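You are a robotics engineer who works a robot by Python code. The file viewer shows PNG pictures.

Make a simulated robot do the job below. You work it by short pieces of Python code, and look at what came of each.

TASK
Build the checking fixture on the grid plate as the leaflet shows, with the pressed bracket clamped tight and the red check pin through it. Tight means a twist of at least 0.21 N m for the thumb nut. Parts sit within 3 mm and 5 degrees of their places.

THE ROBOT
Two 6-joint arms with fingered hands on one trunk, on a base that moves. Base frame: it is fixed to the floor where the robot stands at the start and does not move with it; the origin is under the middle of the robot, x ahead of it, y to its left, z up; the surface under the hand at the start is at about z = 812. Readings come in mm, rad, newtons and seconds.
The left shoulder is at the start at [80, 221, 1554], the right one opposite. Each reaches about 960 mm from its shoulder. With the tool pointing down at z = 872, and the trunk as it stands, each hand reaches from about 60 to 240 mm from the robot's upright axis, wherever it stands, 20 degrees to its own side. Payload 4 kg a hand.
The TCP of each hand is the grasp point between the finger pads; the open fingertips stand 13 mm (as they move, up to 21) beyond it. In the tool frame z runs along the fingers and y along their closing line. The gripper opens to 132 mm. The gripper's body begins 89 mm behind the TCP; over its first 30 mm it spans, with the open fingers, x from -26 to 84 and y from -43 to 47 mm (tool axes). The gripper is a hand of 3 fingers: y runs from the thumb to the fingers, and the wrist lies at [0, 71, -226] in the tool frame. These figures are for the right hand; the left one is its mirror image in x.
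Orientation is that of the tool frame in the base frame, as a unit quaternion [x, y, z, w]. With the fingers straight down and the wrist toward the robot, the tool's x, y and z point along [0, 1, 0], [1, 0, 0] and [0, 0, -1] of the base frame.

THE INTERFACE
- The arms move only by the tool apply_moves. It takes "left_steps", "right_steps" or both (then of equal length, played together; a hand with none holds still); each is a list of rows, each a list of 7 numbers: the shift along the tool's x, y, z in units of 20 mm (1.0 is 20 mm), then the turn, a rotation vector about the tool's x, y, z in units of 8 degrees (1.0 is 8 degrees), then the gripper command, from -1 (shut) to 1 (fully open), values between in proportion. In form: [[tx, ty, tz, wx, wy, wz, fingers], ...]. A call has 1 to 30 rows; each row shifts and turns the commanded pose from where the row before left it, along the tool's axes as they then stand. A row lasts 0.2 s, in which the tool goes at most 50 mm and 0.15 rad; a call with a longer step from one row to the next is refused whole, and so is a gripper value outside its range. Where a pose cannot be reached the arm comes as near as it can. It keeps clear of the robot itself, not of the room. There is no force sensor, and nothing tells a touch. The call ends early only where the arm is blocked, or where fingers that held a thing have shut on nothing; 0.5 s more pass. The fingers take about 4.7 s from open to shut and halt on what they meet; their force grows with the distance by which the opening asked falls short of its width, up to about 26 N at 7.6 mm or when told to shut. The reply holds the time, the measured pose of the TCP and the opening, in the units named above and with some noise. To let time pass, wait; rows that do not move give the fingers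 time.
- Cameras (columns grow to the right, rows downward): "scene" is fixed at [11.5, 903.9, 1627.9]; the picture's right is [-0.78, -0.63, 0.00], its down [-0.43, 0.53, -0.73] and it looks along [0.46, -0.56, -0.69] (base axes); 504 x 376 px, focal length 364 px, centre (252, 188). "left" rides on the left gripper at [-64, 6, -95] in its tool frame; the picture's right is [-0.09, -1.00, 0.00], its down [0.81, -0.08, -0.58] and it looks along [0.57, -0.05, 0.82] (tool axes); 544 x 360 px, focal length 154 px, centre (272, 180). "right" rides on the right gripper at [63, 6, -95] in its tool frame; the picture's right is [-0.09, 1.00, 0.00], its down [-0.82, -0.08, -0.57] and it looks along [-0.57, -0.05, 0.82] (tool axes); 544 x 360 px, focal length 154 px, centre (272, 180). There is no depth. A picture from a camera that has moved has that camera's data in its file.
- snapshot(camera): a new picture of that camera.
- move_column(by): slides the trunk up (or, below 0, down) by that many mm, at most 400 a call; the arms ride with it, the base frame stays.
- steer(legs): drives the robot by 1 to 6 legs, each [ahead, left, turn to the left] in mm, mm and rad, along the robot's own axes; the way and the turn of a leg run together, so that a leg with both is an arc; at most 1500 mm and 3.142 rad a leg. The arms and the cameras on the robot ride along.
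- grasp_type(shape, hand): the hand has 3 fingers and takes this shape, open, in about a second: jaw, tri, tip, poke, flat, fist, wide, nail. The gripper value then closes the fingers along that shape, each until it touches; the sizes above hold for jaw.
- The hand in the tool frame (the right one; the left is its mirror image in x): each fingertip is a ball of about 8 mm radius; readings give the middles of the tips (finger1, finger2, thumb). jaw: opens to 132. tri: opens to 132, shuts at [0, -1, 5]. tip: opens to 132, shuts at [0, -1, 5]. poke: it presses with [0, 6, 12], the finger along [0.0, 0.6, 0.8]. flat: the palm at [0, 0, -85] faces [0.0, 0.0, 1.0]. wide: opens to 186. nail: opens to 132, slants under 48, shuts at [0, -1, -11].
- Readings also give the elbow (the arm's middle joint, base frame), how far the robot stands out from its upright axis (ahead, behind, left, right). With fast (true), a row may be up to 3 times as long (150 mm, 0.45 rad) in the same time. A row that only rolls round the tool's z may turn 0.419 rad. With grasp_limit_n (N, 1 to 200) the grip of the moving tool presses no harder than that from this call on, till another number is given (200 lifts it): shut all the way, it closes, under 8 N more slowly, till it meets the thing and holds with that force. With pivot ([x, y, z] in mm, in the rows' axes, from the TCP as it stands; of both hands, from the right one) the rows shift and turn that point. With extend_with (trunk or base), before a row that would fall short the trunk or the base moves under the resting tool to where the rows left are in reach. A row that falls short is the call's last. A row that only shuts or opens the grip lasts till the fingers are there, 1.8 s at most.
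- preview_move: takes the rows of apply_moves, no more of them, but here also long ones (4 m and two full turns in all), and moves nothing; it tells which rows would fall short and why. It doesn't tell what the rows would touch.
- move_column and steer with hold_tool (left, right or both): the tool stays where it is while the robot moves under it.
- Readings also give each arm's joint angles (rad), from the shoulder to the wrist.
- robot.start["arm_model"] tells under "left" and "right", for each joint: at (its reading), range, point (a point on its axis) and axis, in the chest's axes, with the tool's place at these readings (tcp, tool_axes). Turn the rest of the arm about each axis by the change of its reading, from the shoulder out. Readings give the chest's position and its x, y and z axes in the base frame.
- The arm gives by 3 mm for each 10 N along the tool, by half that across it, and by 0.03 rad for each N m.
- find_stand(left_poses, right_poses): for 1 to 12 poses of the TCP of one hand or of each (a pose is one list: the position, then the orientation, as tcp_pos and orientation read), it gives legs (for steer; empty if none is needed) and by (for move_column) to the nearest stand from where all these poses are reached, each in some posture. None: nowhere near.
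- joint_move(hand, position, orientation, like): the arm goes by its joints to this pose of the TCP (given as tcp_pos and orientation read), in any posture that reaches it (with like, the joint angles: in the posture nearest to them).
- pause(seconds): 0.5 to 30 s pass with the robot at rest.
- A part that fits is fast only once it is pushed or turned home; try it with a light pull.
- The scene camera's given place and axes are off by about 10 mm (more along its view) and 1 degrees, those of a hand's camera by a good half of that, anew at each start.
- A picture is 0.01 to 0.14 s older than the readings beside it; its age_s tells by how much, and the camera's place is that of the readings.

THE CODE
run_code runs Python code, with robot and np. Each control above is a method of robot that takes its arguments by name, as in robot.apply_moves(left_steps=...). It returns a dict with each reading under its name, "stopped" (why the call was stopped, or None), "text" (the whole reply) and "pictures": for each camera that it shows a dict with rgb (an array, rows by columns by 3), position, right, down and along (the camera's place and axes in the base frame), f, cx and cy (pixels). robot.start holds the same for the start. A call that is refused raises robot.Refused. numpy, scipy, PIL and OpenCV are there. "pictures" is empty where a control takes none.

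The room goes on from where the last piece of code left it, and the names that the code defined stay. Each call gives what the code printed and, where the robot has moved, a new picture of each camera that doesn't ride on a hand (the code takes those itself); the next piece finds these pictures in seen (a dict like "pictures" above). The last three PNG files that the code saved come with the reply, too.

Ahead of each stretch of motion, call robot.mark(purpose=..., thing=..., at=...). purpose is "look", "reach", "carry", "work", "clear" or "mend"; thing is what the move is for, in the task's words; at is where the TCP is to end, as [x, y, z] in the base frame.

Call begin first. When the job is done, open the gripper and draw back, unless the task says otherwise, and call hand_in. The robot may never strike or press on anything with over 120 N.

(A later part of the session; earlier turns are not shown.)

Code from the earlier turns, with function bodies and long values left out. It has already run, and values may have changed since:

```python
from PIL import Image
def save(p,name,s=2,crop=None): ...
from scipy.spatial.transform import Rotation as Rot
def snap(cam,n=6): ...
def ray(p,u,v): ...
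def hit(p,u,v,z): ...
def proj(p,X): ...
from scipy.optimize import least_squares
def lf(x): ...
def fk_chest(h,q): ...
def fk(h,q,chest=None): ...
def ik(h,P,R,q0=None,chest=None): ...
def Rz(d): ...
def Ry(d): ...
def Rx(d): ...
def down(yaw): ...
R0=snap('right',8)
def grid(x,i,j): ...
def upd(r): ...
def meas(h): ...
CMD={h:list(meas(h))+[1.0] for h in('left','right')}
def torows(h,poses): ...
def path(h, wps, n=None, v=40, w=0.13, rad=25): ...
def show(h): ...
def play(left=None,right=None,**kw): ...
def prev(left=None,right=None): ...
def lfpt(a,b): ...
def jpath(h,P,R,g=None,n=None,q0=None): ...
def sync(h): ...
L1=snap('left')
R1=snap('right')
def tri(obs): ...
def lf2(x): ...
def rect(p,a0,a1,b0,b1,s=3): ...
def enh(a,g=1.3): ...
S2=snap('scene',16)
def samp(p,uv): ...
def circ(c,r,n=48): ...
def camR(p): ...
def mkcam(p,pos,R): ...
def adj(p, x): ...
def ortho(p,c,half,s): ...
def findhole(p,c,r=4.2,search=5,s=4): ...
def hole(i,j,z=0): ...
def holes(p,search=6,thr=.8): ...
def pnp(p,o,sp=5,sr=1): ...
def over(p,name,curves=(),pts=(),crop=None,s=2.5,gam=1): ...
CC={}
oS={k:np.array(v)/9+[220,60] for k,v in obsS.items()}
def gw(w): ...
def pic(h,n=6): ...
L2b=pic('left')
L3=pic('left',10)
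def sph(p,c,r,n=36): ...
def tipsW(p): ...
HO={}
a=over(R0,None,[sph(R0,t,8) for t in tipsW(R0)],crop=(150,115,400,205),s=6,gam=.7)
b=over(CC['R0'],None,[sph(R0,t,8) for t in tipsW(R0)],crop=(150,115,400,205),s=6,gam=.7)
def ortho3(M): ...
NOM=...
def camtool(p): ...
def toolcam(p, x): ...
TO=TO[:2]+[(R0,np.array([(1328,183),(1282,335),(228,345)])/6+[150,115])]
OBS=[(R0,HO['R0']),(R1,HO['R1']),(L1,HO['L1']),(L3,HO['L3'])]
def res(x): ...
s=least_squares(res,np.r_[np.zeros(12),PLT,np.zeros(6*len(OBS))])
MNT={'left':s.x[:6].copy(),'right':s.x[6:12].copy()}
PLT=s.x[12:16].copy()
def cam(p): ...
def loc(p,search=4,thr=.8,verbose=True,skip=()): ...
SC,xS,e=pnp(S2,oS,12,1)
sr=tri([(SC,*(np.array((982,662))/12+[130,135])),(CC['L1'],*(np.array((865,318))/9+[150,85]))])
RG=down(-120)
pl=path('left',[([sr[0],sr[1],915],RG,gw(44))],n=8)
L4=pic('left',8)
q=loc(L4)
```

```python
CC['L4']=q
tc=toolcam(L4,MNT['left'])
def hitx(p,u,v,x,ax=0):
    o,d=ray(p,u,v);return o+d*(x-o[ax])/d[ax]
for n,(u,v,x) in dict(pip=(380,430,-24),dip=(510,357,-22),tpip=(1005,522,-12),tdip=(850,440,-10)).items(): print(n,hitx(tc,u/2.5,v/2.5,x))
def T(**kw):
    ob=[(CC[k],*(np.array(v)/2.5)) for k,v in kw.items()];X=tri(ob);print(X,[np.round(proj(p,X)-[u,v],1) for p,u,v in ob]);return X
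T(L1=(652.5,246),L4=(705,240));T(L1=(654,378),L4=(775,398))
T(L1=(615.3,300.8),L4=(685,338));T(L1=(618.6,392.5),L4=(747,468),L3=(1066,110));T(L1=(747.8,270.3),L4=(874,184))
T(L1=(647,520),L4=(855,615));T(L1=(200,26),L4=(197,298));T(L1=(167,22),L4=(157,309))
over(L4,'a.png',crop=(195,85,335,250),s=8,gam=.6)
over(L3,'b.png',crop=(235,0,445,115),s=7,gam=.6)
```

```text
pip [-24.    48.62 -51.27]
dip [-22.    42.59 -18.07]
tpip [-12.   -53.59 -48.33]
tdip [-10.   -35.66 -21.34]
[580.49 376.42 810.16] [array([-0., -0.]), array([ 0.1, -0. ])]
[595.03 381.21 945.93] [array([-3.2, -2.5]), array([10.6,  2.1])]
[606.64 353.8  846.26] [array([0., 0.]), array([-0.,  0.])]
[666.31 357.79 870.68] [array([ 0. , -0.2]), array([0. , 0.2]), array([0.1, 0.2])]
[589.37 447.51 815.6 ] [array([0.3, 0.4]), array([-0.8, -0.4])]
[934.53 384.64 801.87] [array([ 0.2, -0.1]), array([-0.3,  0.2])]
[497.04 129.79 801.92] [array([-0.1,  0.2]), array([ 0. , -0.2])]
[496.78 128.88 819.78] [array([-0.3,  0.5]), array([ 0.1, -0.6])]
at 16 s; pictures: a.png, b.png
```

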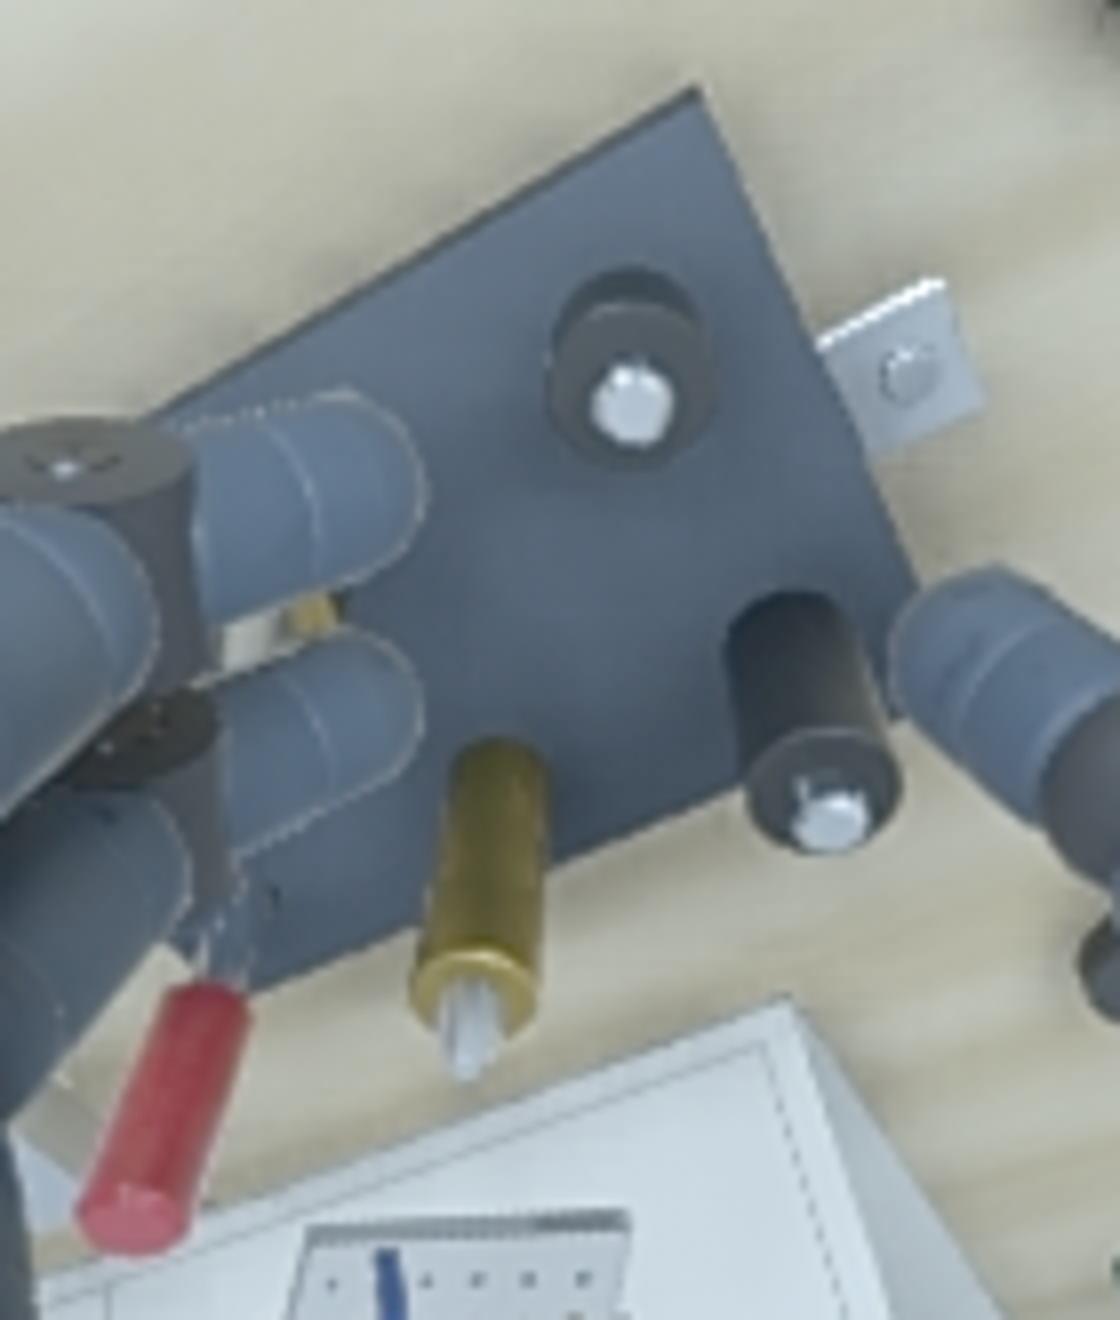

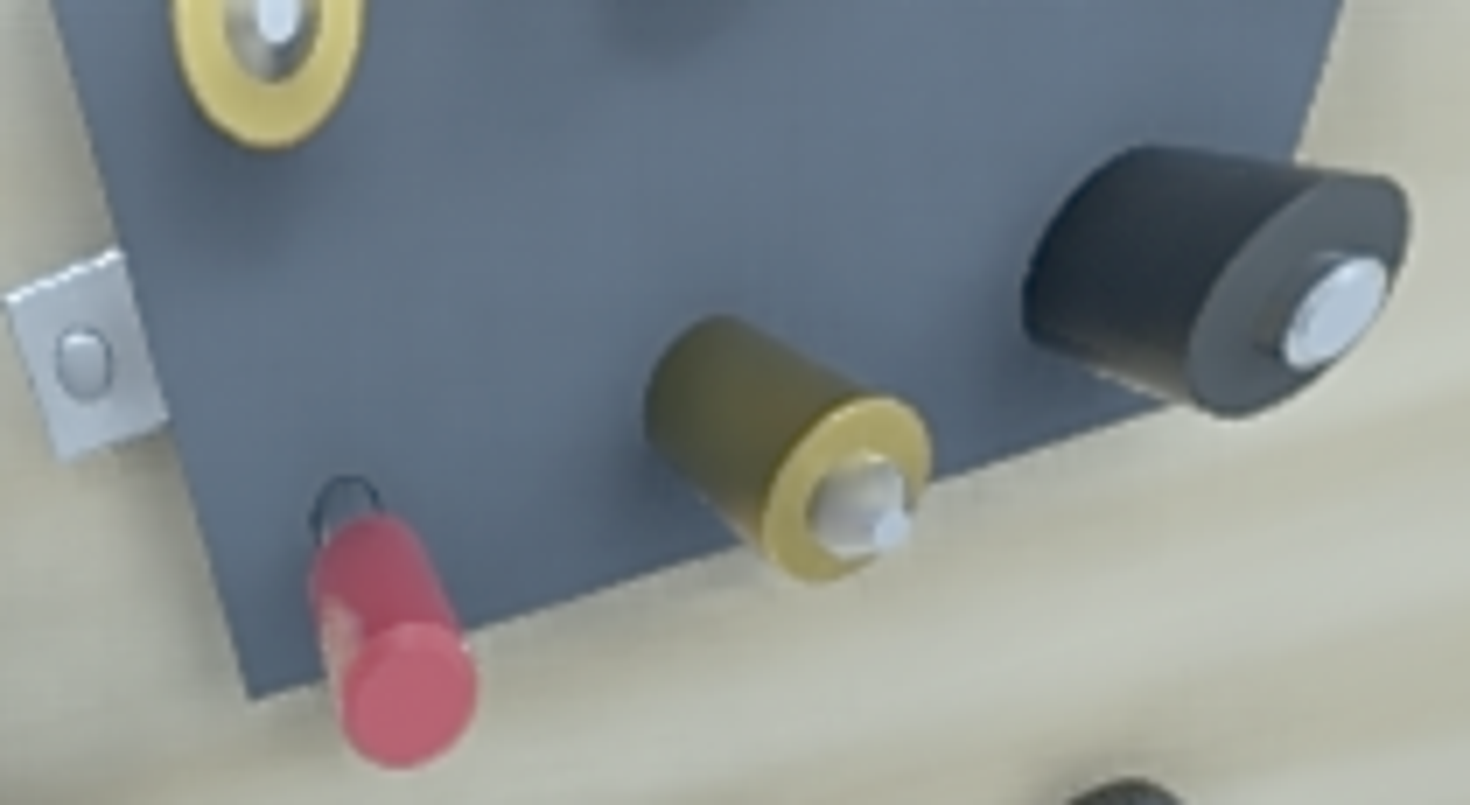

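```python
def a4(u,v): return (CC['L4'],195+u/8,85+v/8)
def a3(u,v): return (CC['L3'],235+u/7,v/7)
def a1(u,v): return (CC['L1'],150+u/9,85+v/9)
def aS(u,v): return (SC,130+u/12,135+v/12)
def TT(n,*ob):
    X=tri(ob);print(n,X,[np.round(proj(p,X)-[u,v],1).tolist() for p,u,v in ob]);return X
TT('rack corner',a4(697,98),a1(1000,135),aS(1003,843))
TT('rack corner2',a3(250,699),aS(1085,335))
TT('trest top',a4(824,791),a3(1299,294),a1(882,622))
TT('trest pin',a4(832,822),a3(1336,312),a1(877,648))
TT('tloc top',a4(474,997),a3(847,488),a1(582,657))
TT('tloc pin',a4(468,1070),a3(888,528),a1(568,694))
TT('pin top',a4(133,1220),a3(410,704))
TT('srest top',a4(631,386),a1(867,299),aS(983,683))
TT('sloc top',a1(538,324),aS(1127,522))
TT('mloc top',a1(187,345),aS(1265,368))
def cyl(c,r,z0,z1,n=40): return [circ([c[0],c[1],z0],r,n),circ([c[0],c[1],z1],r,n)]
ZR=816.5
cv=cyl([606.8,353.7],11,ZR,ZR+22)+cyl([666.5,357.8],11,ZR,ZR+47)+cyl([670.8,297.8],9,ZR,ZR+59)+cyl([610.9,293.8],9,ZR,ZR+34)+cyl([615,233.9],9,ZR,ZR+47)
over(CC['L4'],'a.png',cv,crop=(195,85,335,250),s=8,gam=.6)
over(CC['L3'],'b.png',cv,crop=(235,0,445,115),s=7,gam=.6)
over(CC['L1'],'c.png',cv,crop=(150,85,320,175),s=9,gam=.6)
```

```text
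rack corner [581.24 376.12 812.95] [[0.1, -0.1], [-0.4, -0.7], [-0.4, -0.1]]
rack corner2 [702.11 214.55 815.21] [[-0.1, -0.1], [-0.1, -0.0]]
trest top [666.04 357.81 863.17] [[-0.2, -0.5], [0.2, 0.3], [-0.1, 0.2]]
trest pin [666.77 357.73 870.55] [[-0.1, -0.1], [0.1, 0.3], [-0.0, -0.1]]
tloc top [670.27 297.83 877.13] [[-0.3, -0.3], [0.2, 0.4], [0.0, 0.1]]
tloc pin [671.04 297.84 889.77] [[-0.2, -1.0], [0.2, 0.0], [-0.2, 0.6]]
pin top [675.56 237.64 895.39] [[0.0, 0.0], [-0.0, -0.1]]
srest top [607.4  353.09 836.47] [[-0.3, -0.1], [0.1, 0.1], [-0.1, -0.0]]
sloc top [613.82 290.55 846.04] [[-0.1, -0.1], [-0.1, -0.0]]
mloc top [619.3  228.06 856.62] [[0.0, 0.0], [0.0, -0.0]]
at 16 s; pictures: a.png, b.png, c.png
```

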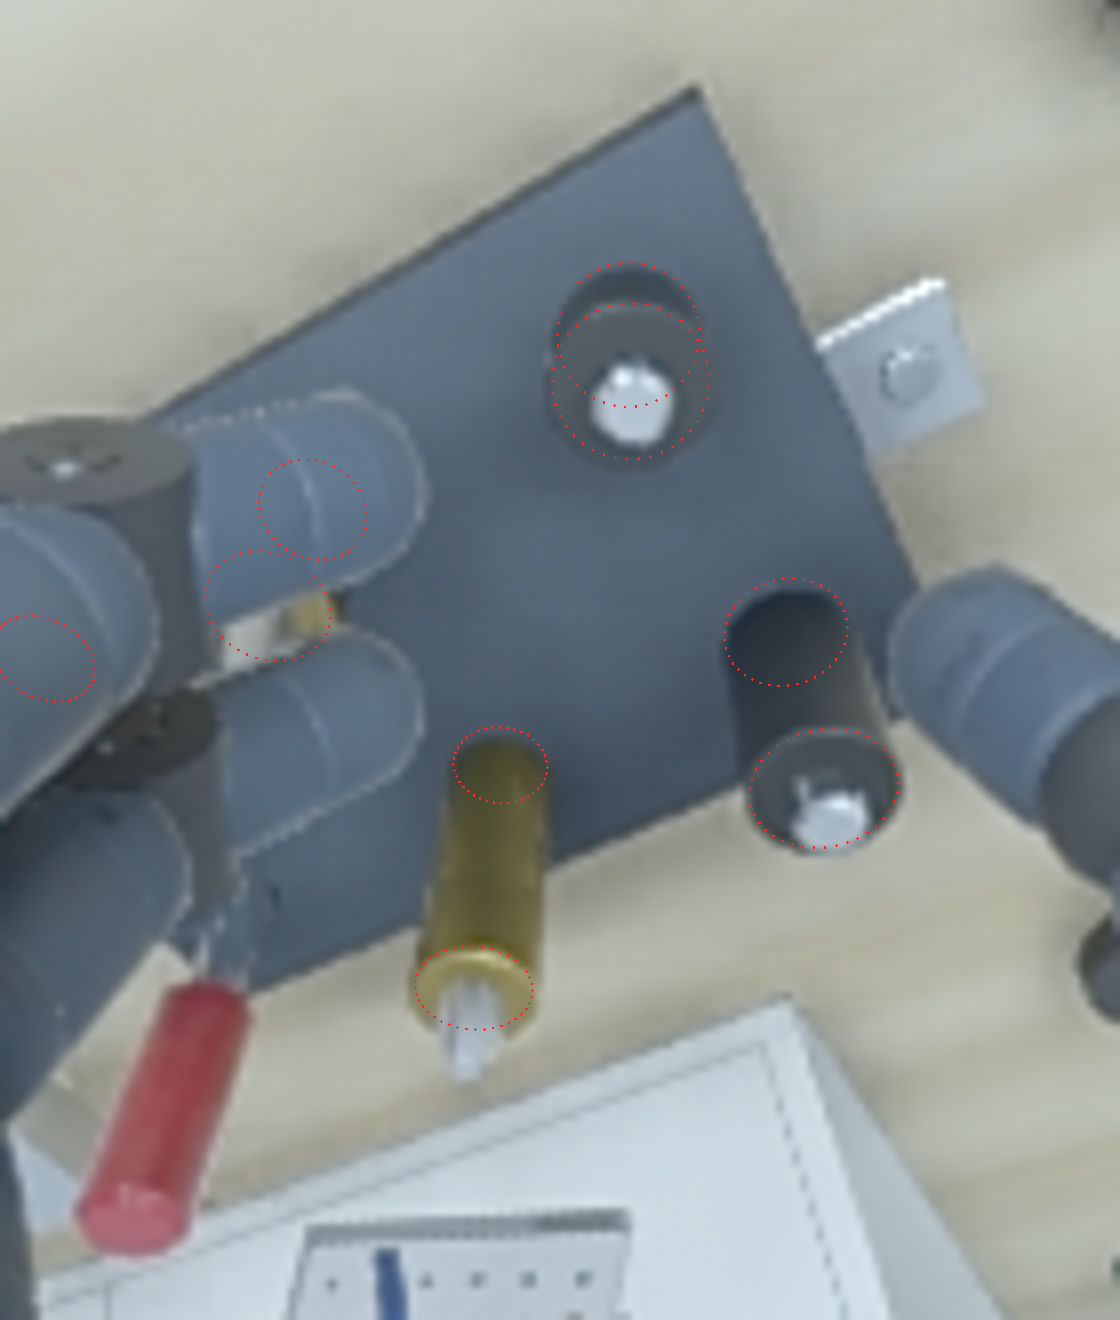

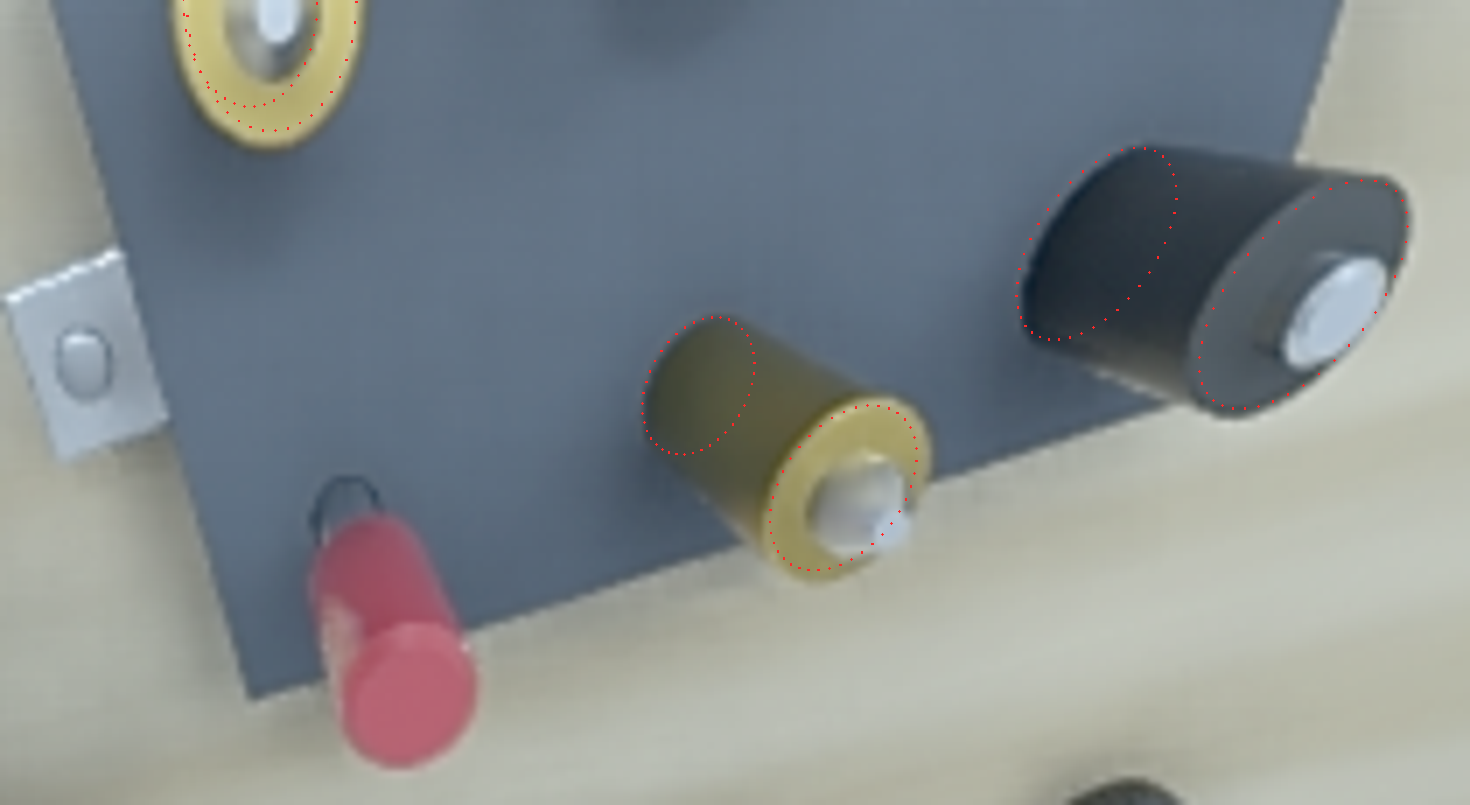

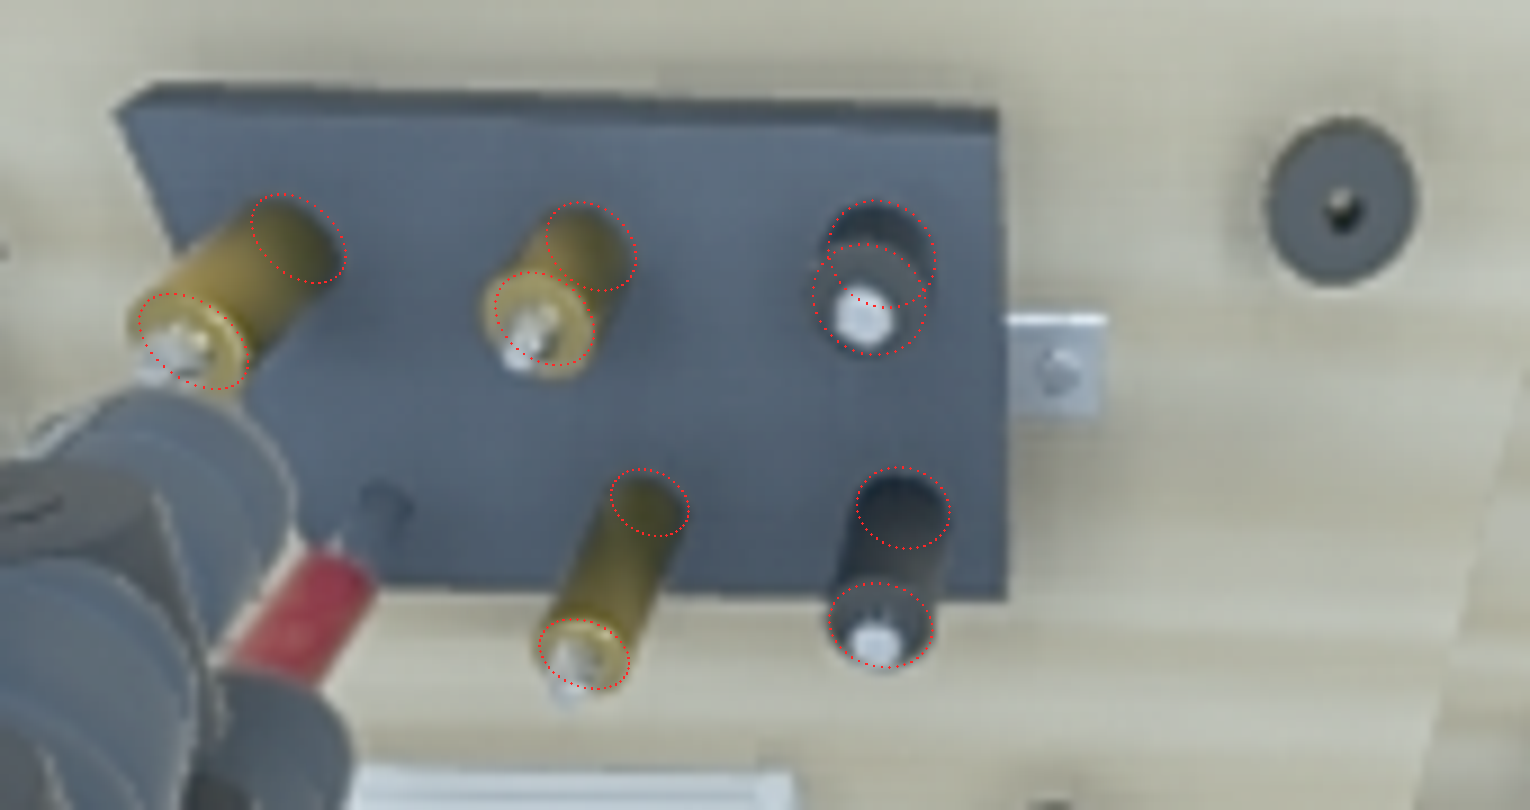

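```python
ZR=817.5;RG=down(-135)
def truetool(p,q): # tool pose from a localised camera q
    tc=toolcam(p,MNT[p['hand']]);R=camR(q)@camR(tc).T;return q['position']-R@tc['position'],R
print(truetool(L4,CC['L4'])[0])
G=np.array([607,353.6,834.5])-RG@np.array([0,1.5,0])
robot.mark(purpose='reach',thing='the short black rest',at=list(map(float,G)))
pl=path('left',[(G+[0,0,35],RG,gw(38),20),(G,RG,gw(38),14)]);prev(pl)
r=play(pl);L5=pic('left');print(L5['tips']);q=loc(L5);print(truetool(L5,q)[0],camtool(L5)[0])
over(q,'l.png',cyl([607,353.6],11.5,ZR,ZR+20)+cyl([666.5,357.8],11.5,ZR,ZR+45)+cyl([670.8,297.8],10,ZR,ZR+59),crop=(150,90,410,280),s=6,gam=.7)
```

```text
[607.65 354.58 913.13]
every row is in reach
left fingertips at the last pose, as now bent (base frame): [[580.0, 342.0, 829.0], [597.0, 325.0, 829.0], [630.0, 376.0, 830.0]]
left tcp [608.6 353.3 833.6] err [ 0.54 -1.36 -0.9 ] rot err [-0.15 -0.06 -0.03] w 38.6 q [0.173, 0.278, 0.0, 1.365, -0.431, -1.08, -2.433] chest [4.2, 0.9, 1423.7] t 17.4
[[-11.8  27.5   5.2]
 [ 11.9  26.7   4.2]
 [  0.9 -28.2   4. ]]
no holes
[609.31 353.46 834.79] [609.31 353.46 834.79]
at 17 s; pictures: scene, l.png
```

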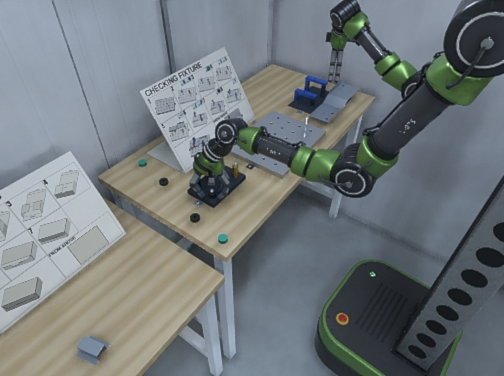

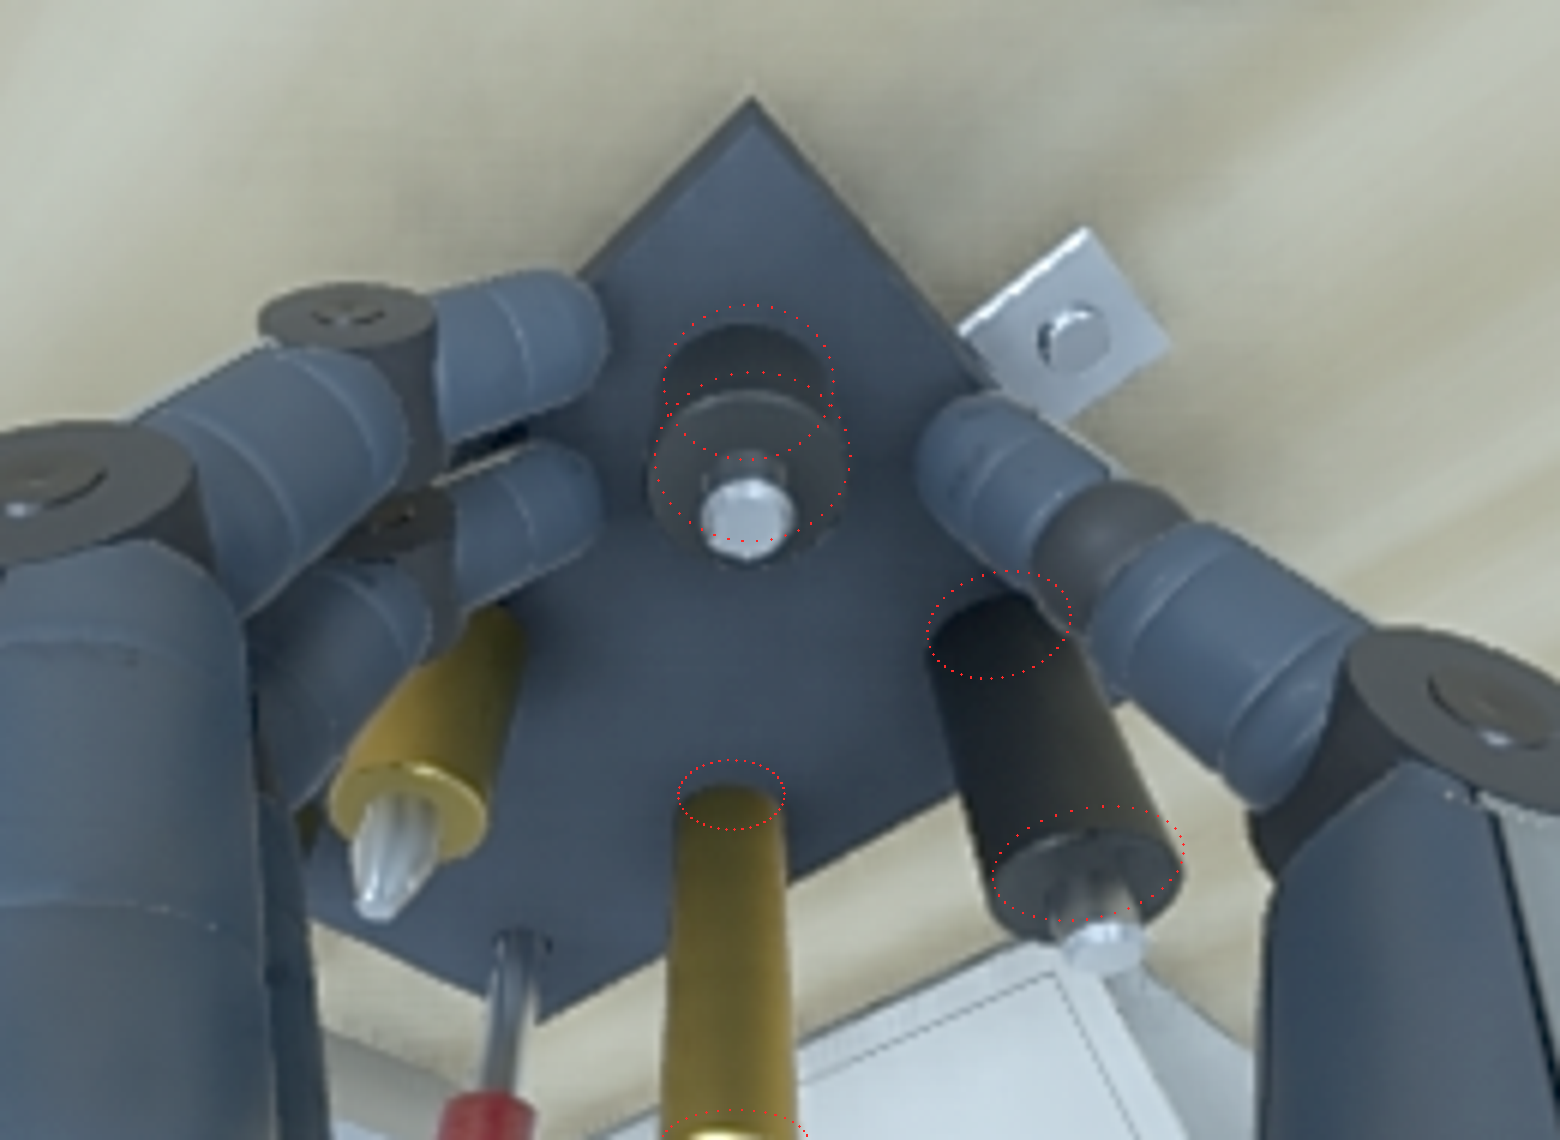

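```python
from scipy.sparse import lil_matrix
VIEWS=dict(R0=R0,R1=R1,L1=L1,L3=L3,L4=L4,L5=L5,S=S2)
HOBS=dict(R0=HO['R0'],R1=HO['R1'],L1=HO['L1'],L3=HO['L3'],L4=L4['holes'],S=oS)
PO={}
def addp(view,org,sc,**kw):
    for k,v in kw.items(): PO.setdefault(k,{})[view]=np.array(org)+np.array(v)/sc
addp('L5',(150,90),6,rA=(752,113),rB=(537,1027),scr=(1076,339),srp=(748,518),trp=(1103,949),slp=(376,908),slt=(408,812),trt=(1087,887),srt=(748,478),tabA=(1170,343),tabB=(1086,228))
addp('L4',(195,85),8,rA=(697,99),scr=(910,375),srp=(633,407),trp=(832,822),trt=(824,791),srt=(631,386),tlt=(474,995),pint=(133,1220),tabA=(986,404),tabB=(941,281))
addp('L3',(235,0),7,rB=(250,699),trt=(1299,294),trp=(1336,312),tlt=(847,488),pint=(410,704))
addp('L1',(150,85),9,rA=(1000,135),scr=(1056,372),srp=(865,320),trp=(877,648),trt=(882,624),srt=(867,299),tlt=(582,657),slp=(518,359),slt=(538,324))
addp('S',(130,135),12,srp=(982,662),trp=(797,508),scr=(816,813),nut1=(779,982),cap1=(1116,1233),cap2=(150,325),nut2=(404,549))
addp('L1',(0,0),2.5,nut1=(747.8,270.3),cap1=(801,38),cap2=(647,520),nut2=(667,451),pc0=(167,22),pc0b=(200,26))
addp('L4',(0,0),2.5,nut1=(874,184),cap2=(855,616),pc0=(157,309),pc0b=(197,298))
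addp('L3',(0,0),2.5,nut2=(987,307))
def BA(sp=1.2,sr=.12):
    global PLT,SC,PTS
    vs=list(VIEWS);pn=[k for k in PO if len(PO[k])>1]
    def cams(x):
        M={'left':x[:6],'right':x[6:12]}
        return {v:adj(VIEWS[v] if v=='S' else adj(VIEWS[v],M[VIEWS[v]['hand']]),x[16+6*k:22+6*k]) for k,v in enumerate(vs)},M
    n0=16+6*len(vs)
    def res(x):
        C,M=cams(x);pl=x[12:16];r=[]
        for p,u in TO: r.append((proj(toolcam(p,M[p['hand']]),p['tips'])-u).ravel()/1.)
        for k,v in enumerate(vs):
            r.append(x[16+6*k:22+6*k]/(np.array([12,12,12,1,1,1]) if v=='S' else np.array([sp]*3+[sr]*3)))
            o=HOBS.get(v)
            if o: r.append((proj(C[v],pl[:3]+np.array([[(i-1.5)*50,(j-2.5)*50,0] for i,j in o])@Rz(pl[3]).T)-np.array(list(o.values()))).ravel()/.2)
        for k,n in enumerate(pn):
            for v,u in PO[n].items(): r.append((proj(C[v],x[n0+3*k:n0+3*k+3])-u)/.3)
        return np.concatenate(r)
    x0=np.r_[MNT['left'],MNT['right'],PLT,np.concatenate([xS if v=='S' else np.zeros(6) for v in vs])];C,_=cams(x0)
    x0=np.r_[x0,np.concatenate([tri([(C[v],*u) for v,u in PO[n].items()]) for n in pn])]
    s=least_squares(res,x0,loss='soft_l1',max_nfev=25);C,M=cams(s.x);MNT.update(M);PLT=s.x[12:16];CC.update(C);SC=C['S']
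    PTS={n:s.x[n0+3*k:n0+3*k+3] for k,n in enumerate(pn)}
    print(M,PLT,'rms',np.std(s.fun))
    for k,v in enumerate(vs):
        p=VIEWS[v]
        if v!='S':
            t=truetool(p,C[v])[0];print(v,'true-cam',t-camtool(p)[0],'true-meas',t-p['meas'][0],'true-cmd',t-p['cmd'][0] if 'cmd' in p else '',s.x[19+6*k:22+6*k])
    for n in pn: print(n,PTS[n],round(max(np.abs(proj(C[v],PTS[n])-u).max() for v,u in PO[n].items()),2))
TO.append((L5,np.array([(540,337),(545,500),(983,463)])/6+[150,90]))
BA()
```

```text
{'left': array([-4.47,  6.65,  1.97, -0.22,  0.33,  0.07]), 'right': array([ -3.63,   6.45, -10.63,  -0.2 ,   0.15,  -0.16])} [632.23 -21.57 821.19   3.89] rms 0.6100317841813716
R0 true-cam [-0.38 -0.74  1.58] true-meas [-1.41  0.21  0.26] true-cmd  [0.01 0.   0.02]
R1 true-cam [0.27 0.49 0.43] true-meas [-2.69 -0.29  0.95] true-cmd  [-0.04 -0.01  0.01]
L1 true-cam [-0.08 -0.33 -0.53] true-meas [0.52 0.62 0.68] true-cmd  [ 0.05 -0.02  0.08]
L3 true-cam [ 0.27 -1.17  0.1 ] true-meas [-0.15  1.5  -0.91] true-cmd [ 1.95 -0.8  -0.81] [ 0.02  0.02 -0.04]
L4 true-cam [0.13 0.77 0.1 ] true-meas [-0.24  0.95 -0.53] true-cmd [ 0.31  0.64 -1.93] [-0.1   0.01 -0.03]
L5 true-cam [-0.17  0.51 -1.74] true-meas [ 0.54  0.67 -0.56] true-cmd [ 1.08 -0.69 -1.46] [ 0.04 -0.01 -0.02]
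rA [580.84 375.71 814.86] 0.73
rB [700.98 214.25 819.47] 0.11
scr [634.85 391.77 805.65] 0.59
srp [606.98 353.1  846.72] 0.16
trp [666.74 356.91 870.68] 0.54
slp [611.46 292.71 866.14] 0.06
slt [611.54 292.31 852.06] 0.06
trt [666.32 357.35 863.14] 0.25
srt [607.37 352.85 837.5 ] 0.17
tabA [646.38 402.39 802.4 ] 0.1
tabB [623.54 400.81 801.67] 0.34
tlt [670.37 297.31 876.98] 0.14
pint [675.72 237.08 895.58] 0.22
nut1 [589.4  446.76 816.55] 0.43
cap1 [471.96 449.01 813.79] 0.24
cap2 [916.6  383.56 812.87] 0.42
nut2 [782.21 401.37 817.22] 0.32
pc0 [496.71 128.63 820.37] 0.71
pc0b [497.06 129.32 802.48] 0.17
at 17 s; pictures: none, as the robot has not moved
```

```python
def grip(h,g,n=1,d=(0,0,0),**kw):
    P,R,_=CMD[h];return play(**{h:[(P+np.array(d,float),R,g)]*n},**kw)
r=grip('left',-1,2,d=(0,0,.7));L6=pic('left');print(L6['tips'],camtool(L6)[0]);print(r['text'])
over(L6,'l.png',crop=(200,110,350,220),s=9,gam=.7)
```

```text
left tcp [608.6 354.3 835. ] err [ 0.54 -0.36 -0.2 ] rot err [-0.15 -0.06 -0.03] w 17.8 q [0.173, 0.276, 0.0, 1.37, -0.431, -1.082, -2.433] chest [4.2, 0.8, 1423.7] t 19.4
[[-12.9  14.3   5.4]
 [ 12.5  15.7   4. ]
 [  0.5 -15.7   3. ]] [607.37 354.61 835.04]
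time: 19.4
left_tcp_pos: [608.6, 354.3, 835.0]
left_orientation: [0.924, -0.383, 0.001, 0.001]
left_width: 17.8
left_shape: jaw
left_fingertips: [[-12.9, 14.3, 5.4], [12.5, 15.7, 4.0], [0.5, -15.7, 3.0]]
left_joint angles: [0.173, 0.276, 0.0, 1.37, -0.431, -1.082, -2.433]
left_elbow: [215.4, 247.2, 1074.6]
right_tcp_pos: [587.2, -300.1, 1006.7]
right_orientation: [-0.259, 0.966, 0.0, 0.001]
right_width: 131.8
right_shape: jaw
right_fingertips: [[12.4, 73.6, 4.8], [-12.1, 74.2, 5.4], [0.5, -74.5, 3.7]]
right_joint angles: [0.038, 0.34, 0.0, 1.799, -0.579, -1.693, -2.34]
right_elbow: [237.8, -227.8, 1081.2]
left joints allow a turn about the tool's z of: [0.349, -5.585]
trunk travel left (down, up): [-677.0, 163.0]
robot x, y, heading: [-3.2, -1.2, 0.002]
stands out: [660.0, 290.0, 419.0, 380.0]
chest position: [4.2, 0.8, 1423.7]
chest axes: [[1.0, 0.0, -0.0028], [0.0, 1.0, -0.0001], [0.0028, 0.0001, 1.0]]
at 19 s; pictures: scene, l.png
```

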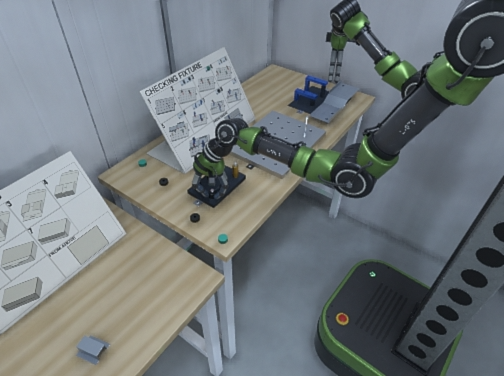

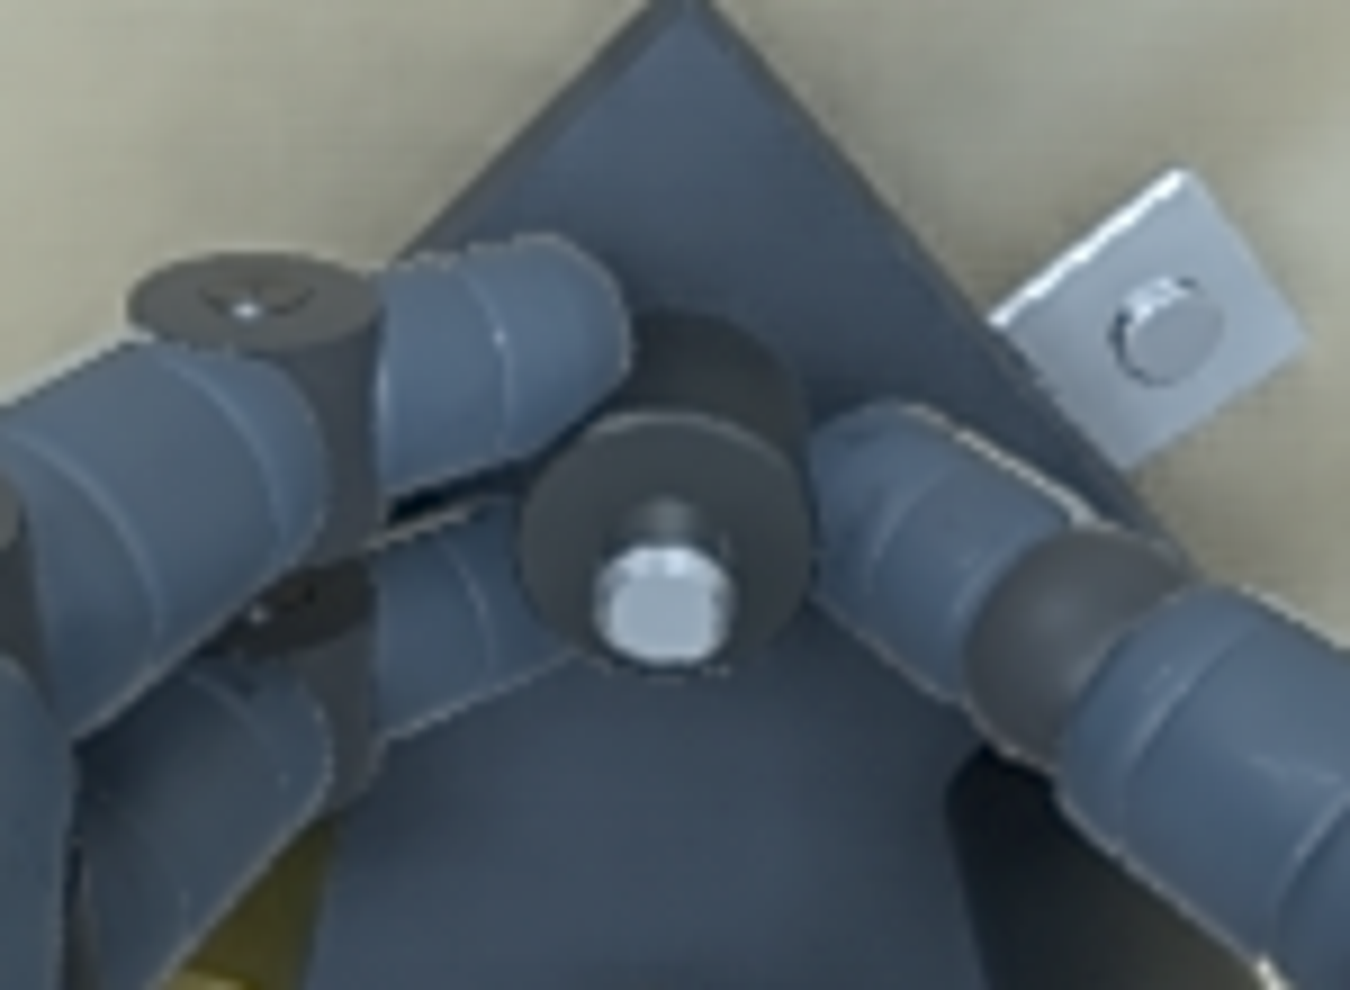

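```python
H=hole(2,4);print(H)
E=H-RG@np.array([-.3,2,0])+[0,0,42]
robot.mark(purpose='carry',thing='the short black rest',at=[float(E[0]),float(E[1]),837.])
P=CMD['left'][0]
pl=path('left',[(P+[0,0,24],None,None,10),(P+[0,0,80],None,None,30),([P[0]+5,P[1]-35,942],None,None),([E[0]-5,E[1]+60,942],None,None),([E[0],E[1],905],None,None),(E,None,None,20)]);prev(pl)
r=play(pl);L7=pic('left');print(L7['tips']);q=loc(L7);print(truetool(L7,q)[0],camtool(L7)[0])
HC=lambda:[circ(hole(i,j),4.2,16) for i in range(4) for j in range(6)]
over(q,'a.png',HC());over(q,'l.png',HC(),crop=(200,110,350,220),s=9,gam=.7)
S=snap('scene');save(S,'b.png',12,(225,100,305,170))
```

```text
[652.08  54.95 821.19]
every row is in reach
left fingertips at the last pose, as now bent (base frame): [[636.0, 54.0, 859.0], [652.0, 36.0, 859.0], [666.0, 67.0, 861.0]]
left tcp [654.9  54.9 864.2] err [ 1.19 -1.25  1.01] rot err [-0.53  0.22  0.18] w 18.0 q [-0.387, 0.524, 0.0, 1.08, -0.646, -1.344, -1.901] chest [4.1, -0.1, 1424.0] t 23.8
[[-11.7  14.2   3.9]
 [ 12.5  15.7   4. ]
 [ -0.2 -14.9   2.1]]
loc 8 shift [ 1.6  -1.61  0.07] rot [ 0.04 -0.01  0.01] rms 0.09
[654.39  55.03 863.95] [652.86  56.61 863.93]
at 24 s; pictures: scene, a.png, l.png, b.png
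```

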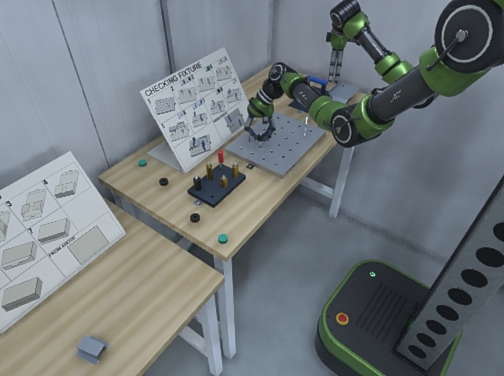

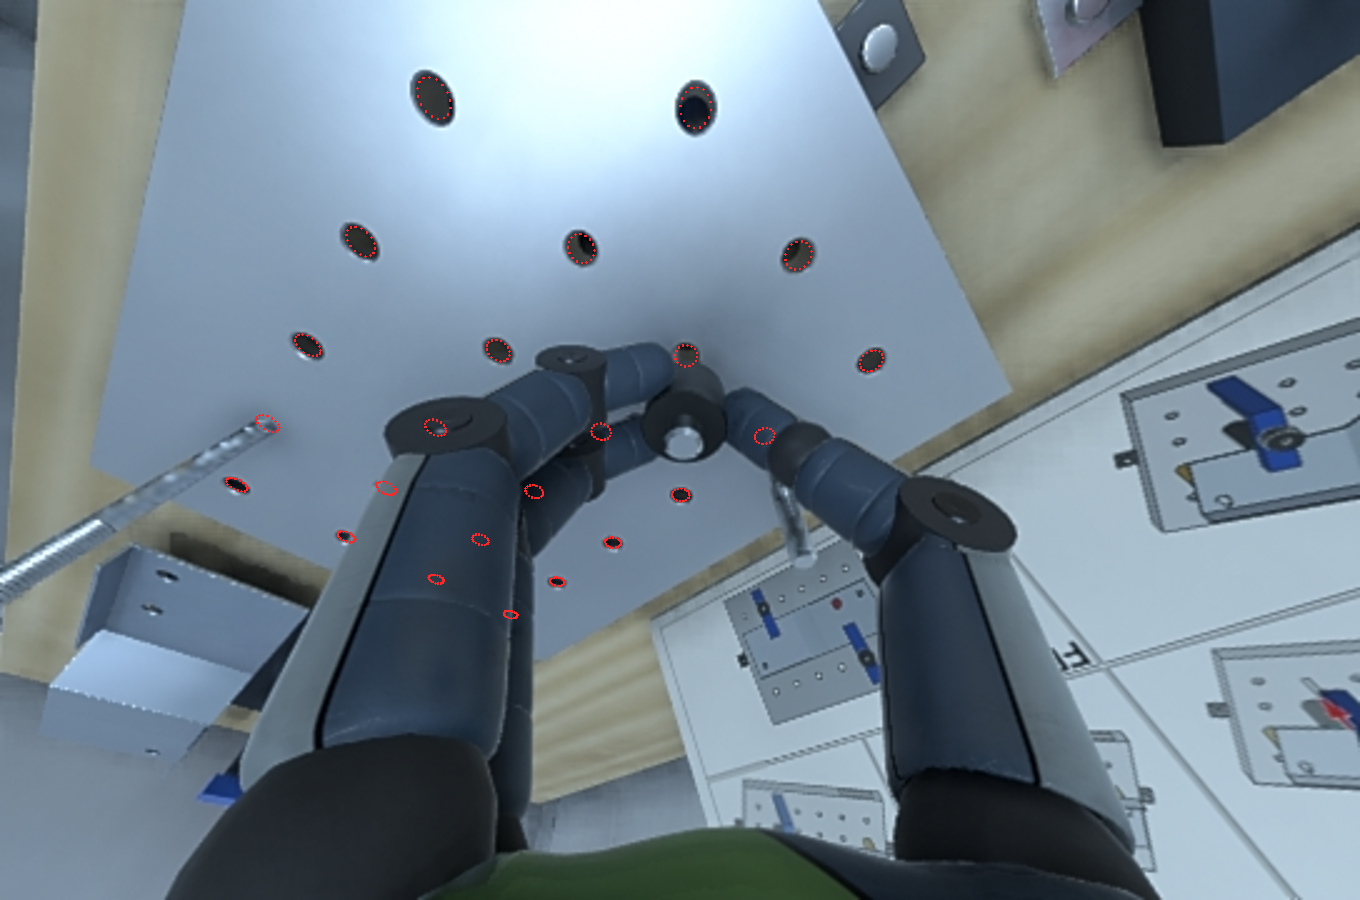

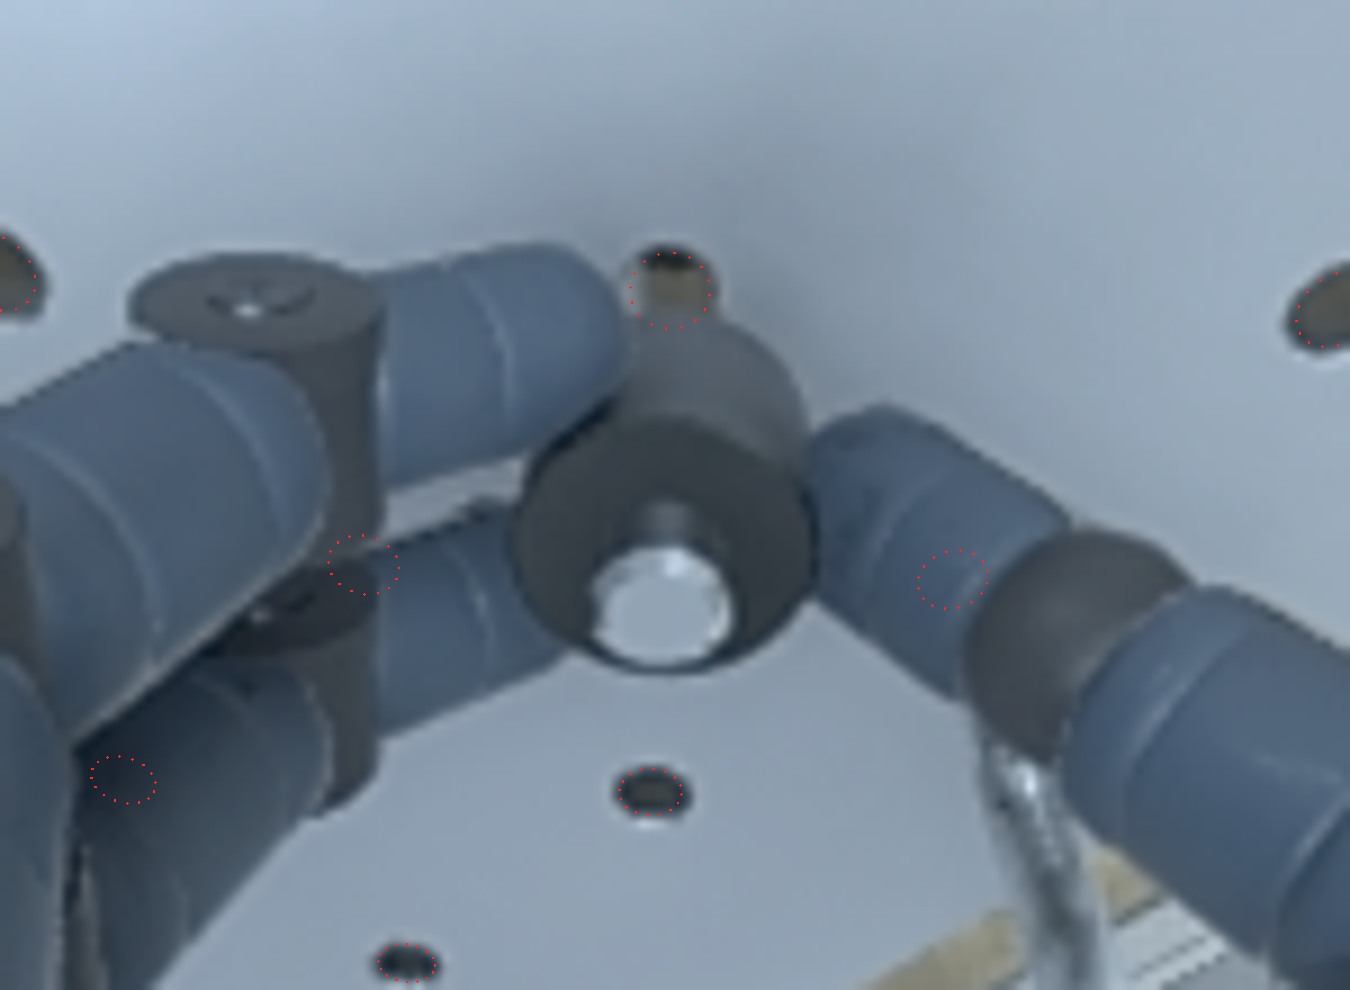

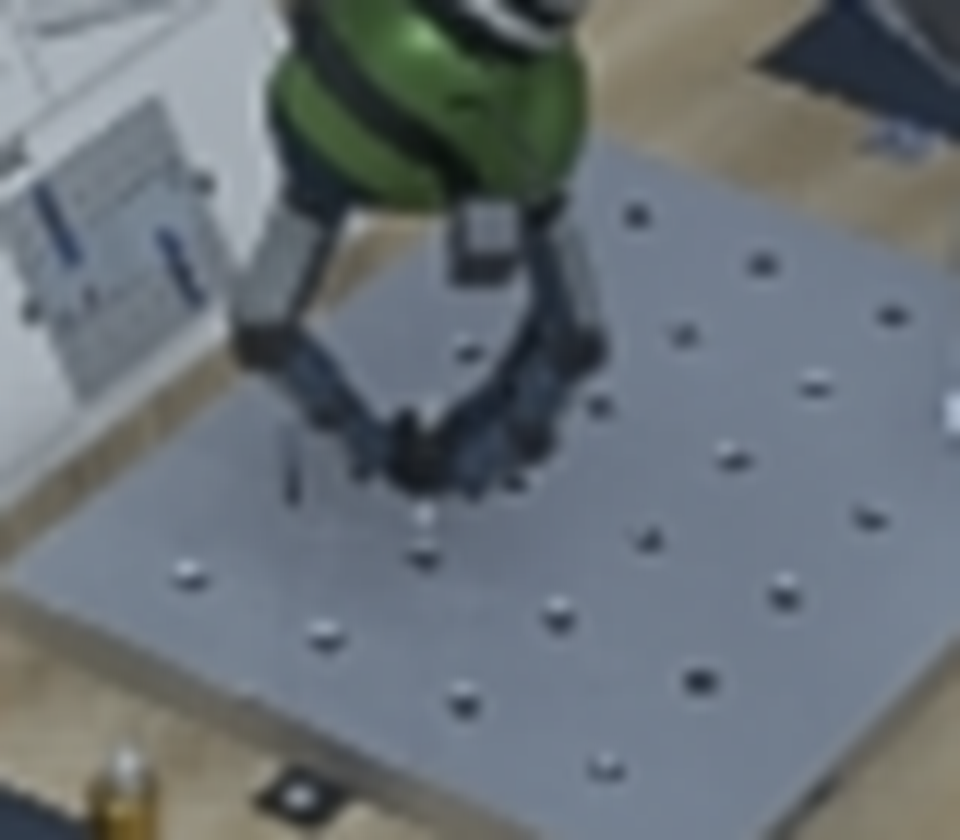

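```python
findhole.__defaults__=(5.0,5,4)
q=loc(L7);VIEWS['L7']=L7;HOBS['L7']=L7['holes']
VIEWS['L6']=L6;addp('L6',(200,110),9,scr=(1172,338),srp=(665,611),srt=(666,543),tabA=(1312,341),tabB=(1184,168))
BA()
def intool(p,u,v,z):
    return hitx(toolcam(p,MNT[p['hand']]),u,v,z,2)
P6,R6=truetool(L6,CC['L6']);print(R6.T@(PTS['srt']-P6),R6.T@(PTS['srp']-P6))
zt=(R6.T@(PTS['srt']-P6))[2]
c=intool(L7,200+664/9,110+544/9,zt);print(c,intool(L7,200+512/9,110+544/9,zt),intool(L7,200+817/9,110+544/9,zt))
P7,R7=truetool(L7,CC['L7']);print(P7+R7@c,P7+R7@(c+[0,0,32]),hole(2,4),R7[:,2],R6[:,2])
print(hitx(SC,225+424/12,100+524/12,652,0))
```

```text
loc 12 shift [ 1.44 -1.57 -0.05] rot [0.02 0.01 0.04] rms 0.103
{'left': array([-4.47,  6.74,  2.02, -0.18,  0.34,  0.08]), 'right': array([ -3.71,   6.47, -10.78,  -0.2 ,   0.16,  -0.17])} [631.97 -21.38 821.49   3.9 ] rms 0.6331805831470453
R0 true-cam [-0.56 -0.62  1.74] true-meas [-1.6   0.33  0.42] true-cmd  [ 0.01 -0.    0.01]
R1 true-cam [0.15 0.73 0.52] true-meas [-2.81 -0.05  1.05] true-cmd  [-0.05  0.    0.01]
L1 true-cam [-0.32 -0.24 -0.26] true-meas [0.29 0.71 0.95] true-cmd  [ 0.04 -0.03  0.07]
L3 true-cam [-0.03 -0.96  0.41] true-meas [-0.45  1.71 -0.6 ] true-cmd [ 1.65 -0.59 -0.5 ] [ 0.01  0.02 -0.06]
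L4 true-cam [-0.19  0.87  0.49] true-meas [-0.56  1.06 -0.14] true-cmd [-0.    0.75 -1.54] [-0.1   0.02 -0.03]
L5 true-cam [-0.48  0.64 -1.29] true-meas [ 0.22  0.8  -0.11] true-cmd [ 0.76 -0.56 -1.01] [0.03 0.01 0.01]
L7 true-cam [ 1.13 -1.32  0.25] true-meas [-0.92  0.39 -0.02] true-cmd [ 0.27 -0.86  0.99] [0.01 0.01 0.03]
L6 true-cam [ 1.81 -0.39 -3.47] true-meas [ 0.58 -0.08 -3.42] true-cmd [ 1.12 -0.44 -3.62] [ 0.02 -0.02 -0.05]
rA [580.54 375.85 815.4 ] 0.69
rB [700.62 214.47 819.86] 0.09
scr [633.97 391.91 807.58] 0.83
srp [606.5  353.24 847.46] 0.2
trp [666.39 357.01 871.15] 0.56
slp [611.11 292.91 866.6 ] 0.06
slt [611.2  292.5  852.53] 0.06
trt [665.96 357.46 863.62] 0.25
srt [607.15 352.9  837.47] 0.31
tabA [645.88 402.52 803.23] 0.09
tabB [622.9  400.79 802.98] 0.38
tlt [670.04 297.48 877.37] 0.12
pint [675.41 237.28 895.95] 0.23
nut1 [589.06 446.85 817.05] 0.44
cap1 [471.7  449.07 814.23] 0.23
cap2 [916.1  383.7  813.26] 0.39
nut2 [781.76 401.49 817.64] 0.32
pc0 [496.46 128.86 820.78] 0.7
pc0b [496.8  129.55 802.9 ] 0.16
[-0.51  2.37 -5.89] [ -1.2    2.57 -15.89]
[-0.56  2.57 -5.89] [ 0.54 14.23 -5.89] [-1.66 -9.18 -5.89]
[651.77  53.92 870.09] [651.76  53.66 838.09] [651.81  55.15 821.49] [-0.   -0.01 -1.  ] [ 0.  0. -1.]
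[652.    53.87 833.3 ]
at 24 s; pictures: none, as the robot has not moved
```

```python
P=CMD['left'][0]+[-.4,1.5,0]
pl=path('left',[([P[0],P[1],855],None,None,4),([P[0],P[1],841],None,None,3)])
r=play(pl);L8=pic('left');print(L8['tips']);q=loc(L8,skip=[(2,4)]);P8,R8=truetool(L8,q);print(P8,P8+R8@np.array([.1,2.5,15]))
over(q,'l.png',HC(),crop=(200,110,350,220),s=9,gam=.7)
```

```text
left tcp [655.8  56.6 849.6] err [ 2.49 -1.05  8.6 ] rot err [-0.45 -0.19  0.08] w 18.2 q [-0.384, 0.534, 0.0, 1.016, -0.656, -1.295, -1.866] chest [2.5, -0.4, 1425.5] t 25.6
[[-11.7  14.2   3.9]
 [ 12.5  15.7   4. ]
 [ -0.2 -14.9   2.1]]
loc 12 shift [-0.61 -0.19 -0.59] rot [-0.01 -0.01  0.02] rms 0.107
[655.12  57.16 848.52] [653.49  55.22 833.53]
at 26 s; pictures: scene, l.png
```

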